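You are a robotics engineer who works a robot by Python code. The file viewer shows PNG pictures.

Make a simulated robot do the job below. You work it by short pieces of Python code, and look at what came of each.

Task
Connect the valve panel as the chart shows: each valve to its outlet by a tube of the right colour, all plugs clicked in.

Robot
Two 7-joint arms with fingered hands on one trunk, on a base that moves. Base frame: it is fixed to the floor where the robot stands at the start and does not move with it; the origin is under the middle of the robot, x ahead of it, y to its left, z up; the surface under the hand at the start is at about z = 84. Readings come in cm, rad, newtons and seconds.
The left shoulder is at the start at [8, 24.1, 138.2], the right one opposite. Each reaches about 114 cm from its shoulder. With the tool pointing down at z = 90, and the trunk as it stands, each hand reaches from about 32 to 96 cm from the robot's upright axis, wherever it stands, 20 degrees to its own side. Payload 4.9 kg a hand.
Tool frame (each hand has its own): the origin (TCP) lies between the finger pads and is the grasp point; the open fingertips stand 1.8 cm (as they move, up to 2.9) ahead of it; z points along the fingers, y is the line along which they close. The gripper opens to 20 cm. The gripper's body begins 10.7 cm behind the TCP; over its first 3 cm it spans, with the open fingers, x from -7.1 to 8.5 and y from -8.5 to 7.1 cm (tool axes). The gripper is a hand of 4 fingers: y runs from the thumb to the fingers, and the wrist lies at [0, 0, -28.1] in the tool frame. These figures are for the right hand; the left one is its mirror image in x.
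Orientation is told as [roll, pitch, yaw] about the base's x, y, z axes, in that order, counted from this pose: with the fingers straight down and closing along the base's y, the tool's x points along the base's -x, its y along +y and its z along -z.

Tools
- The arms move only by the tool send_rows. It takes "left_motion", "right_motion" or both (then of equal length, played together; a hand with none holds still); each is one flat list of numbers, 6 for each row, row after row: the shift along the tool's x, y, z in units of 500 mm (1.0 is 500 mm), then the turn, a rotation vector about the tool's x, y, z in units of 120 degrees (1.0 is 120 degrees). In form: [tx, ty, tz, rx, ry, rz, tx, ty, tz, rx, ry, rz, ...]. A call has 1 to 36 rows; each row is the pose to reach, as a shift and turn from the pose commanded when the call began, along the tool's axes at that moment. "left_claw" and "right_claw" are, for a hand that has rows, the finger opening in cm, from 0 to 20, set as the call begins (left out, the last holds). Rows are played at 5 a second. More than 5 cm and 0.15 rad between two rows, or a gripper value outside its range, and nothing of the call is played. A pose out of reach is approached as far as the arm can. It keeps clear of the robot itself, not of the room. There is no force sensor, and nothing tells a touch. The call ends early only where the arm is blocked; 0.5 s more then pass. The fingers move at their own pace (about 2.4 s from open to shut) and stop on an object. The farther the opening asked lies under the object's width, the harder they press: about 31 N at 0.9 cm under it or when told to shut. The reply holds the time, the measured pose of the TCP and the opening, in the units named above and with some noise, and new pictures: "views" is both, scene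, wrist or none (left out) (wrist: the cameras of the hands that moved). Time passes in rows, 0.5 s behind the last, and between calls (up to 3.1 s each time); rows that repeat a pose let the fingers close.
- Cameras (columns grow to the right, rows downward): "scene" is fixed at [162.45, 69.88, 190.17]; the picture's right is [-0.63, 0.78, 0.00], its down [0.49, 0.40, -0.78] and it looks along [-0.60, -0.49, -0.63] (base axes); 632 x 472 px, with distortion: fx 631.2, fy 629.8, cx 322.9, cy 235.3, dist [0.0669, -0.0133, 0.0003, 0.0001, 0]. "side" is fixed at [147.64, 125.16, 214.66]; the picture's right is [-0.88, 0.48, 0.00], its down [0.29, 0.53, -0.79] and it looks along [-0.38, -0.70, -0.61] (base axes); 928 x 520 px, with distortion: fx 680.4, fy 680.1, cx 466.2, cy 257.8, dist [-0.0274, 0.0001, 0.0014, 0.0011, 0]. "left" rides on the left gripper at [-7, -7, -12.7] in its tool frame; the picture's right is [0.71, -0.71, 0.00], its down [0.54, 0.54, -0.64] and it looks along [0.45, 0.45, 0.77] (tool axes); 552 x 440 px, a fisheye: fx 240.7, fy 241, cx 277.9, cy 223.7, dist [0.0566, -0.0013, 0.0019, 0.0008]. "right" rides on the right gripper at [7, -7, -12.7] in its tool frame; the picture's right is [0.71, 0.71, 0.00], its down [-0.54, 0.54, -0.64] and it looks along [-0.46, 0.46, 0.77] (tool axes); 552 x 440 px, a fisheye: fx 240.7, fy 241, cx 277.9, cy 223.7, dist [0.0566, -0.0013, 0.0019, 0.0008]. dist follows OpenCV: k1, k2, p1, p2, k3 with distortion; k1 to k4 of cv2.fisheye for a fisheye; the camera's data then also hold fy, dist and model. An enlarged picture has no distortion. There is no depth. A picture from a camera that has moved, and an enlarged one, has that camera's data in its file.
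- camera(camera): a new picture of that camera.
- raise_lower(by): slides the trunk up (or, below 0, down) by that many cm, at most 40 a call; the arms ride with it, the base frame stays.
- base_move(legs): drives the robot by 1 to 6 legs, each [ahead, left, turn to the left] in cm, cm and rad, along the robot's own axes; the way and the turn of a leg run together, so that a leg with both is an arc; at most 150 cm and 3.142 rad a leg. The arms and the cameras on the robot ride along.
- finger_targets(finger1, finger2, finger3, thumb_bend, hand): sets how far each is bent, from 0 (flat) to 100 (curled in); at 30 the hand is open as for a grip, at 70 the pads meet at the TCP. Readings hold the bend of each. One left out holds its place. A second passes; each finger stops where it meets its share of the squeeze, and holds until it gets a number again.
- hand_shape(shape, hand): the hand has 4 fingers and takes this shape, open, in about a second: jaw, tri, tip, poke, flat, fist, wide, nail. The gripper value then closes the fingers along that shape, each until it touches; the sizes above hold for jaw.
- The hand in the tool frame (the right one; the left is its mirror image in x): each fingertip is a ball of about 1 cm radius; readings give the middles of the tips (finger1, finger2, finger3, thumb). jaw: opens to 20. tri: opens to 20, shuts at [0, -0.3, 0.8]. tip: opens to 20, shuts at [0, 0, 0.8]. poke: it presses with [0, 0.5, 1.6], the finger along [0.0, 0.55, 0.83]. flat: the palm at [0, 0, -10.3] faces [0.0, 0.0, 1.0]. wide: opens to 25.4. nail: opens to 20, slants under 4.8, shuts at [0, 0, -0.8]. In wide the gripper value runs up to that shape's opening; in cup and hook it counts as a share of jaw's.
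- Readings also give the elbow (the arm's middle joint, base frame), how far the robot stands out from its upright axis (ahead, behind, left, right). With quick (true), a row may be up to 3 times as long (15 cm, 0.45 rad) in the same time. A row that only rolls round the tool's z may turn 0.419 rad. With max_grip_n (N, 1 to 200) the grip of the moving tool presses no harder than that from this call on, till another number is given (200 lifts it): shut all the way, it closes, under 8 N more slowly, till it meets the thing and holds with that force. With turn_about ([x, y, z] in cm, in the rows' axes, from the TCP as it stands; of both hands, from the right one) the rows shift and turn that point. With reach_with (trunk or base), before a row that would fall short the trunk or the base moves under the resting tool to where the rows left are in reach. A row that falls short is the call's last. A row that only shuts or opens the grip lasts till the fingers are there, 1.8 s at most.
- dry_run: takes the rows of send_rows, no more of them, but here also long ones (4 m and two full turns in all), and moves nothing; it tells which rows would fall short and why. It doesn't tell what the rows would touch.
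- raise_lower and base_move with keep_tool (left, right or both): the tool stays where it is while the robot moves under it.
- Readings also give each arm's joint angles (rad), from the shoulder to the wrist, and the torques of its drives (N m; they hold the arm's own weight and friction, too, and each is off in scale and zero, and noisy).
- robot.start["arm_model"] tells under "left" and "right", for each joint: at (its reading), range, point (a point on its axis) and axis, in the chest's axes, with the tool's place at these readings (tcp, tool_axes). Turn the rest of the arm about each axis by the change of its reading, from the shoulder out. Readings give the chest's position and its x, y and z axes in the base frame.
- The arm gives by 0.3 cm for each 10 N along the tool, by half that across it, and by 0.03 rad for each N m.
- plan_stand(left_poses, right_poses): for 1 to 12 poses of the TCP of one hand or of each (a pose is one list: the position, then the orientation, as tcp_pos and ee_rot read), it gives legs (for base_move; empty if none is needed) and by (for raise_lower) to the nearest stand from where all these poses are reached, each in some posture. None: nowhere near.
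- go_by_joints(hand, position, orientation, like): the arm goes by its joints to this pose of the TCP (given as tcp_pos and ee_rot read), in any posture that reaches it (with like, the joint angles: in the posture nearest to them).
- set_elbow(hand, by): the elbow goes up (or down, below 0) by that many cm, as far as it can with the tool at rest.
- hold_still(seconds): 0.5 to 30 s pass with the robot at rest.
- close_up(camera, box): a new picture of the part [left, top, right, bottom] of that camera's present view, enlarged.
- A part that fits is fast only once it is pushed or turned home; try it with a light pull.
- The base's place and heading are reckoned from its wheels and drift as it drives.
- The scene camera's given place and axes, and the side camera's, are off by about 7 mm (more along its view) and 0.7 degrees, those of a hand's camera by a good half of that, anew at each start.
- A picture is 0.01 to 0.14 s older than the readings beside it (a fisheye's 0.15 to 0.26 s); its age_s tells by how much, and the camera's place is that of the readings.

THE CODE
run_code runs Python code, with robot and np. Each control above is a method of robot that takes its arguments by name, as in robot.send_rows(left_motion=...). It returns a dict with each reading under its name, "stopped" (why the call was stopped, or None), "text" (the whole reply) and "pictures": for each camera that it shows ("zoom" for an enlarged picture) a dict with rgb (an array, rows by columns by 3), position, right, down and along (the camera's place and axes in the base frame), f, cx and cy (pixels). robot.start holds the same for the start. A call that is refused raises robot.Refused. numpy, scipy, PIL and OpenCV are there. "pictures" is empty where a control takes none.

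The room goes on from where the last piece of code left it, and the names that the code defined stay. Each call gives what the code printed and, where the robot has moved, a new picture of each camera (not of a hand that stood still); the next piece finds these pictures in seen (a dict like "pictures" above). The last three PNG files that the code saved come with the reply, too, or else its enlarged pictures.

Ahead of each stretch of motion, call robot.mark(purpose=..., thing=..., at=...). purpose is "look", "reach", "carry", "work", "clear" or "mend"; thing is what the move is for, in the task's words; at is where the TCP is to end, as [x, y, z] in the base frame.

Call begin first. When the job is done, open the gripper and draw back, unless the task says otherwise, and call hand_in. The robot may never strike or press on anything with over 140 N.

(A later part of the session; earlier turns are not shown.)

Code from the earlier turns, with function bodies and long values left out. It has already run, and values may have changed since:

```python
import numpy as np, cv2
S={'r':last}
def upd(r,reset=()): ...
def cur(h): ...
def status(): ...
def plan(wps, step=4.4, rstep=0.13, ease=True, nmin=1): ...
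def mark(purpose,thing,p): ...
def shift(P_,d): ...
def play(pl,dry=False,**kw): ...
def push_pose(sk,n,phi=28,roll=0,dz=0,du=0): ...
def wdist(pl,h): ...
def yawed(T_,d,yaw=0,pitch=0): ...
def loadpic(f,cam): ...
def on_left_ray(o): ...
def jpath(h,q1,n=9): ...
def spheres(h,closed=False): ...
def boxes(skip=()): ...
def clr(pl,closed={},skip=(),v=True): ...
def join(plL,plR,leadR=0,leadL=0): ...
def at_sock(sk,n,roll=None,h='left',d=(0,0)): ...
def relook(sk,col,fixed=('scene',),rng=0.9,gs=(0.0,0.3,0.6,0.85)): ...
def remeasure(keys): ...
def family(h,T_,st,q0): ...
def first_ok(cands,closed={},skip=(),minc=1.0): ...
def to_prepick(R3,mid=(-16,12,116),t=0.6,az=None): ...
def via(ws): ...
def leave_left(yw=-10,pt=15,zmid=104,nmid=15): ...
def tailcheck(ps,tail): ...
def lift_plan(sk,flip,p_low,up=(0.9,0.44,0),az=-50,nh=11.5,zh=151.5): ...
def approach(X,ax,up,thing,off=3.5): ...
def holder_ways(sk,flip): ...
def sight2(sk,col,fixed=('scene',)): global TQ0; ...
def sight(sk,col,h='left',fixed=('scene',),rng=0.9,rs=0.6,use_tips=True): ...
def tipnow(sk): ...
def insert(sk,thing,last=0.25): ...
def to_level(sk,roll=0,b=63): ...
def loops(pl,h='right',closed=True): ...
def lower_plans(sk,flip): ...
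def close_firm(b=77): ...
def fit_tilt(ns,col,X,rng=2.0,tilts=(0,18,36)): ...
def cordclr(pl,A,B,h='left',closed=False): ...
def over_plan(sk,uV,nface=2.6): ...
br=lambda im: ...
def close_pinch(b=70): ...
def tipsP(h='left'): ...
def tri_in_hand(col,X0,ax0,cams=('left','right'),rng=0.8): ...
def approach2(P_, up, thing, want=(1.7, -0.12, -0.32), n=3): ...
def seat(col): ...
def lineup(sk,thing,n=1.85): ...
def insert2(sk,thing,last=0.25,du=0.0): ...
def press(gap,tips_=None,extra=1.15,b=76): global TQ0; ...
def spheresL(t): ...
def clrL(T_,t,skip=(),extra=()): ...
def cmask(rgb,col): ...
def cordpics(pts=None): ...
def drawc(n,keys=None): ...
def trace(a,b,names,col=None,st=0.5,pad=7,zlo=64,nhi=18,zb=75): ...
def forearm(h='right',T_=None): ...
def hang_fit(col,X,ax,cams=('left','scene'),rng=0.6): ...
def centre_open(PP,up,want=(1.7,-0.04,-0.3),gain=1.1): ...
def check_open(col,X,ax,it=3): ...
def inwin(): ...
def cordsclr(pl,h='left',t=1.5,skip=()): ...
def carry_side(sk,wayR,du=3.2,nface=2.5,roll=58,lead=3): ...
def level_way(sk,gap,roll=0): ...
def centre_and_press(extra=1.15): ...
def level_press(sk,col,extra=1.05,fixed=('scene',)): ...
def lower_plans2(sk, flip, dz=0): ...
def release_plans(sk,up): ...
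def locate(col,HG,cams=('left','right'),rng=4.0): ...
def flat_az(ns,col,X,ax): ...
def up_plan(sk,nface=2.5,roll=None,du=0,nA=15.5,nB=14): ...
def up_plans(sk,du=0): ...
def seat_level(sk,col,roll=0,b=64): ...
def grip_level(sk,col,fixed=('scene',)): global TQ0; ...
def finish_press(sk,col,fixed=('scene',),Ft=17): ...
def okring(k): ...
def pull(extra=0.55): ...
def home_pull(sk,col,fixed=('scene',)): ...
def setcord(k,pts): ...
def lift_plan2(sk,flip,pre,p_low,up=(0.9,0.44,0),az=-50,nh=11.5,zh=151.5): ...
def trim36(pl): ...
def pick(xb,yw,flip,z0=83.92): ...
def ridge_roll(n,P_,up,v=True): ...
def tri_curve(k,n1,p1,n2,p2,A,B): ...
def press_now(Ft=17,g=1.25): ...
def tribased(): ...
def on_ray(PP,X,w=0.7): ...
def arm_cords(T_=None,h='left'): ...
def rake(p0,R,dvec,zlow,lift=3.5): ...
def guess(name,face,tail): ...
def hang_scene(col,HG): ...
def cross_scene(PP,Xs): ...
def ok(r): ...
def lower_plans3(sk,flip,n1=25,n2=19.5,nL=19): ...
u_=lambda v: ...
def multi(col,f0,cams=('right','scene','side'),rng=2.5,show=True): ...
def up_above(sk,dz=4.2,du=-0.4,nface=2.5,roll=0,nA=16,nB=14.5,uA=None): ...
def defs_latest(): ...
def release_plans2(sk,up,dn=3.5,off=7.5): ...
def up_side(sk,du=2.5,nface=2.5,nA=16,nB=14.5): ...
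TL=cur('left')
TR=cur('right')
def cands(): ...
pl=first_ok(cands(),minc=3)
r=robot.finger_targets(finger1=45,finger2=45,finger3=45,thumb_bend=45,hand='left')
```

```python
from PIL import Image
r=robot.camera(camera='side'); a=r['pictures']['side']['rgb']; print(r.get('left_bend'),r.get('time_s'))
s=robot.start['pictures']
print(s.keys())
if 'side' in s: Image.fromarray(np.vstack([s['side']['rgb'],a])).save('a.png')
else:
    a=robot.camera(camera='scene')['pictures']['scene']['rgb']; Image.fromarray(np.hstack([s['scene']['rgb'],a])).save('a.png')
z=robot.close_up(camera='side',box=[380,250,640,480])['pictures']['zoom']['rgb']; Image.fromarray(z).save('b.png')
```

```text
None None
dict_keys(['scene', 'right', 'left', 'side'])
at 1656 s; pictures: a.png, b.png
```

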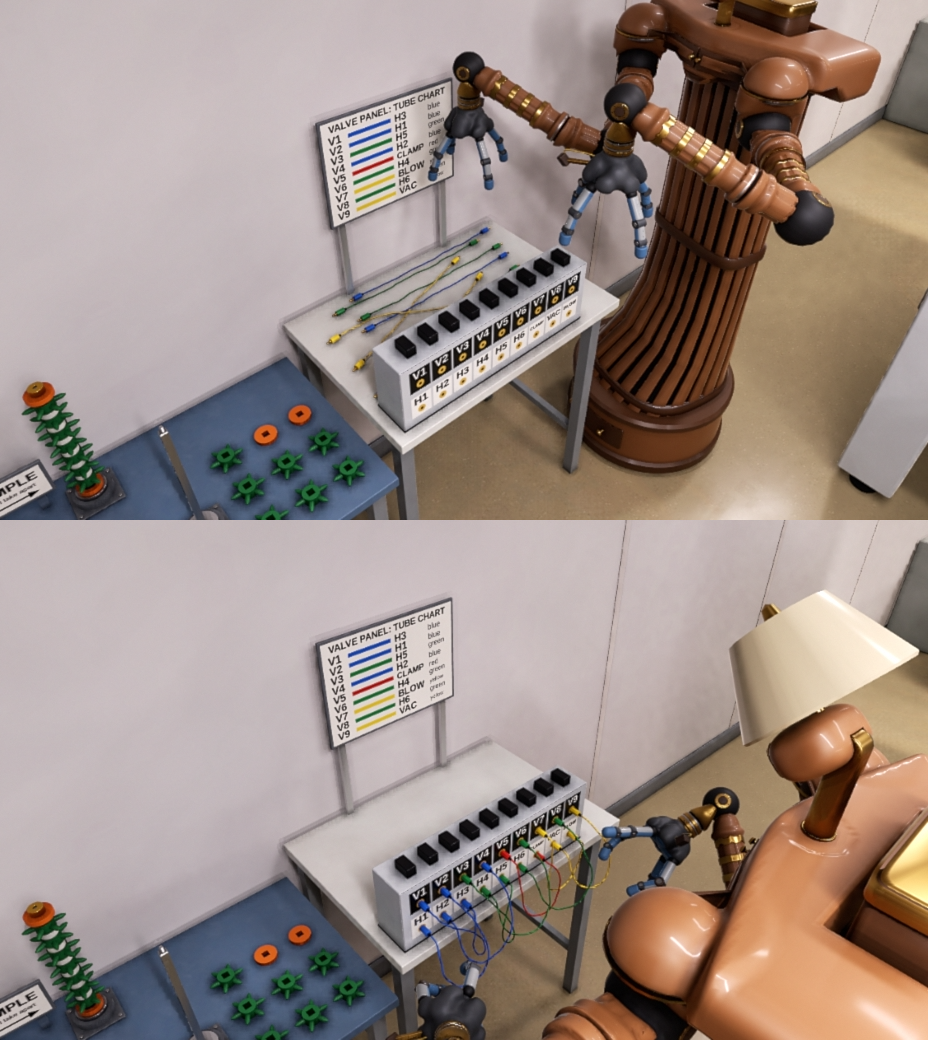

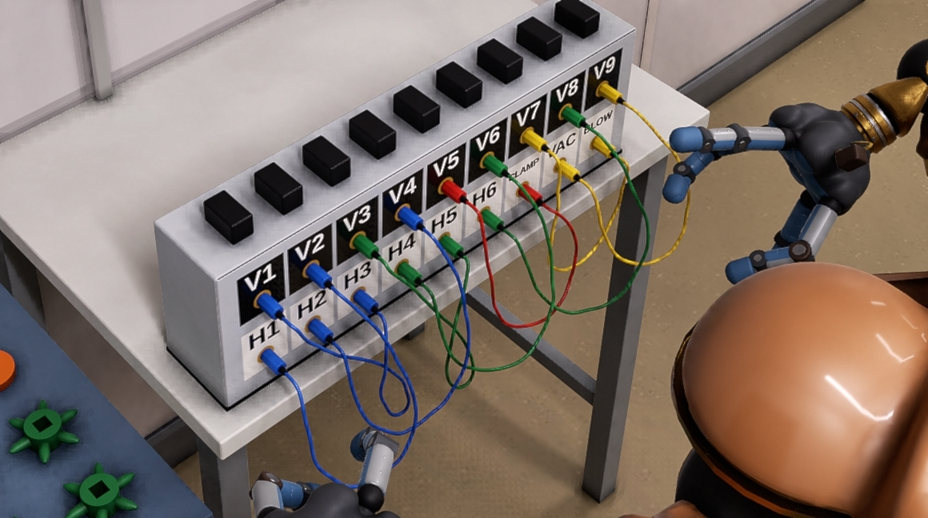

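```python
r=robot.hold_still(seconds=1.0); upd(r); print(r['left_bend'],r['left_fingertips'],r['left_opening'])
Image.fromarray(robot.camera(camera='left')['pictures']['left']['rgb']).save('a.png')
```

```text
[45.0, 70.0, 45.0, 45.0] [[-7.13, 0.04, 0.77], [0.01, 2.11, -0.27], [7.19, -0.06, 0.88], [-0.01, -7.23, 0.84]] 8.68
at 1657 s; pictures: scene, left, side, a.png
```

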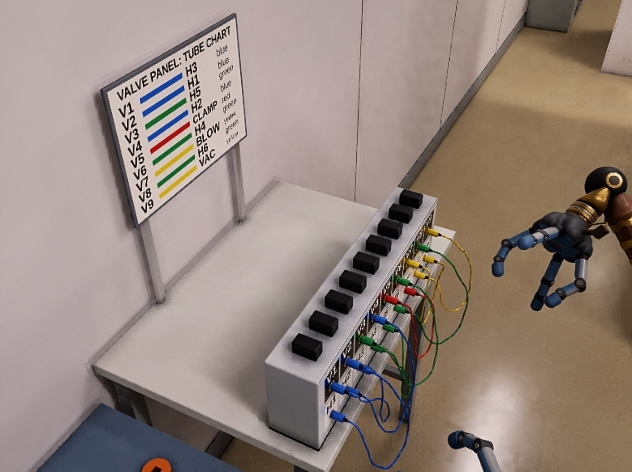

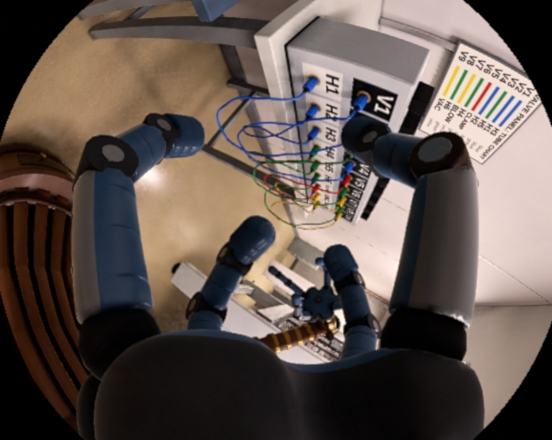

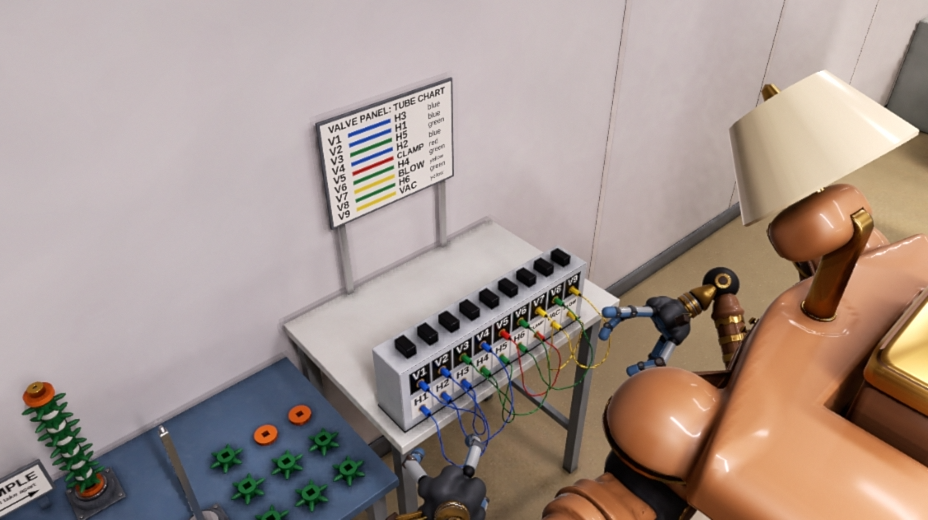

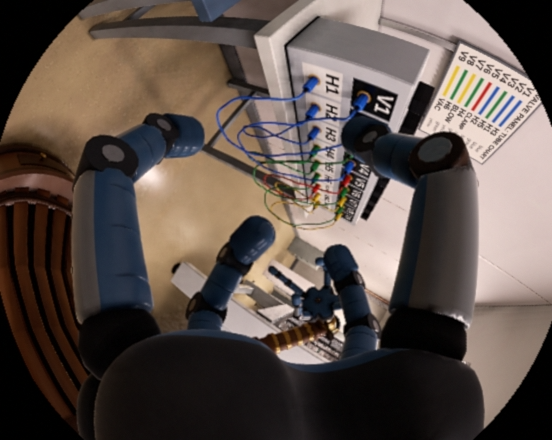

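Request:
hand_in()

```text
Handed in.
```

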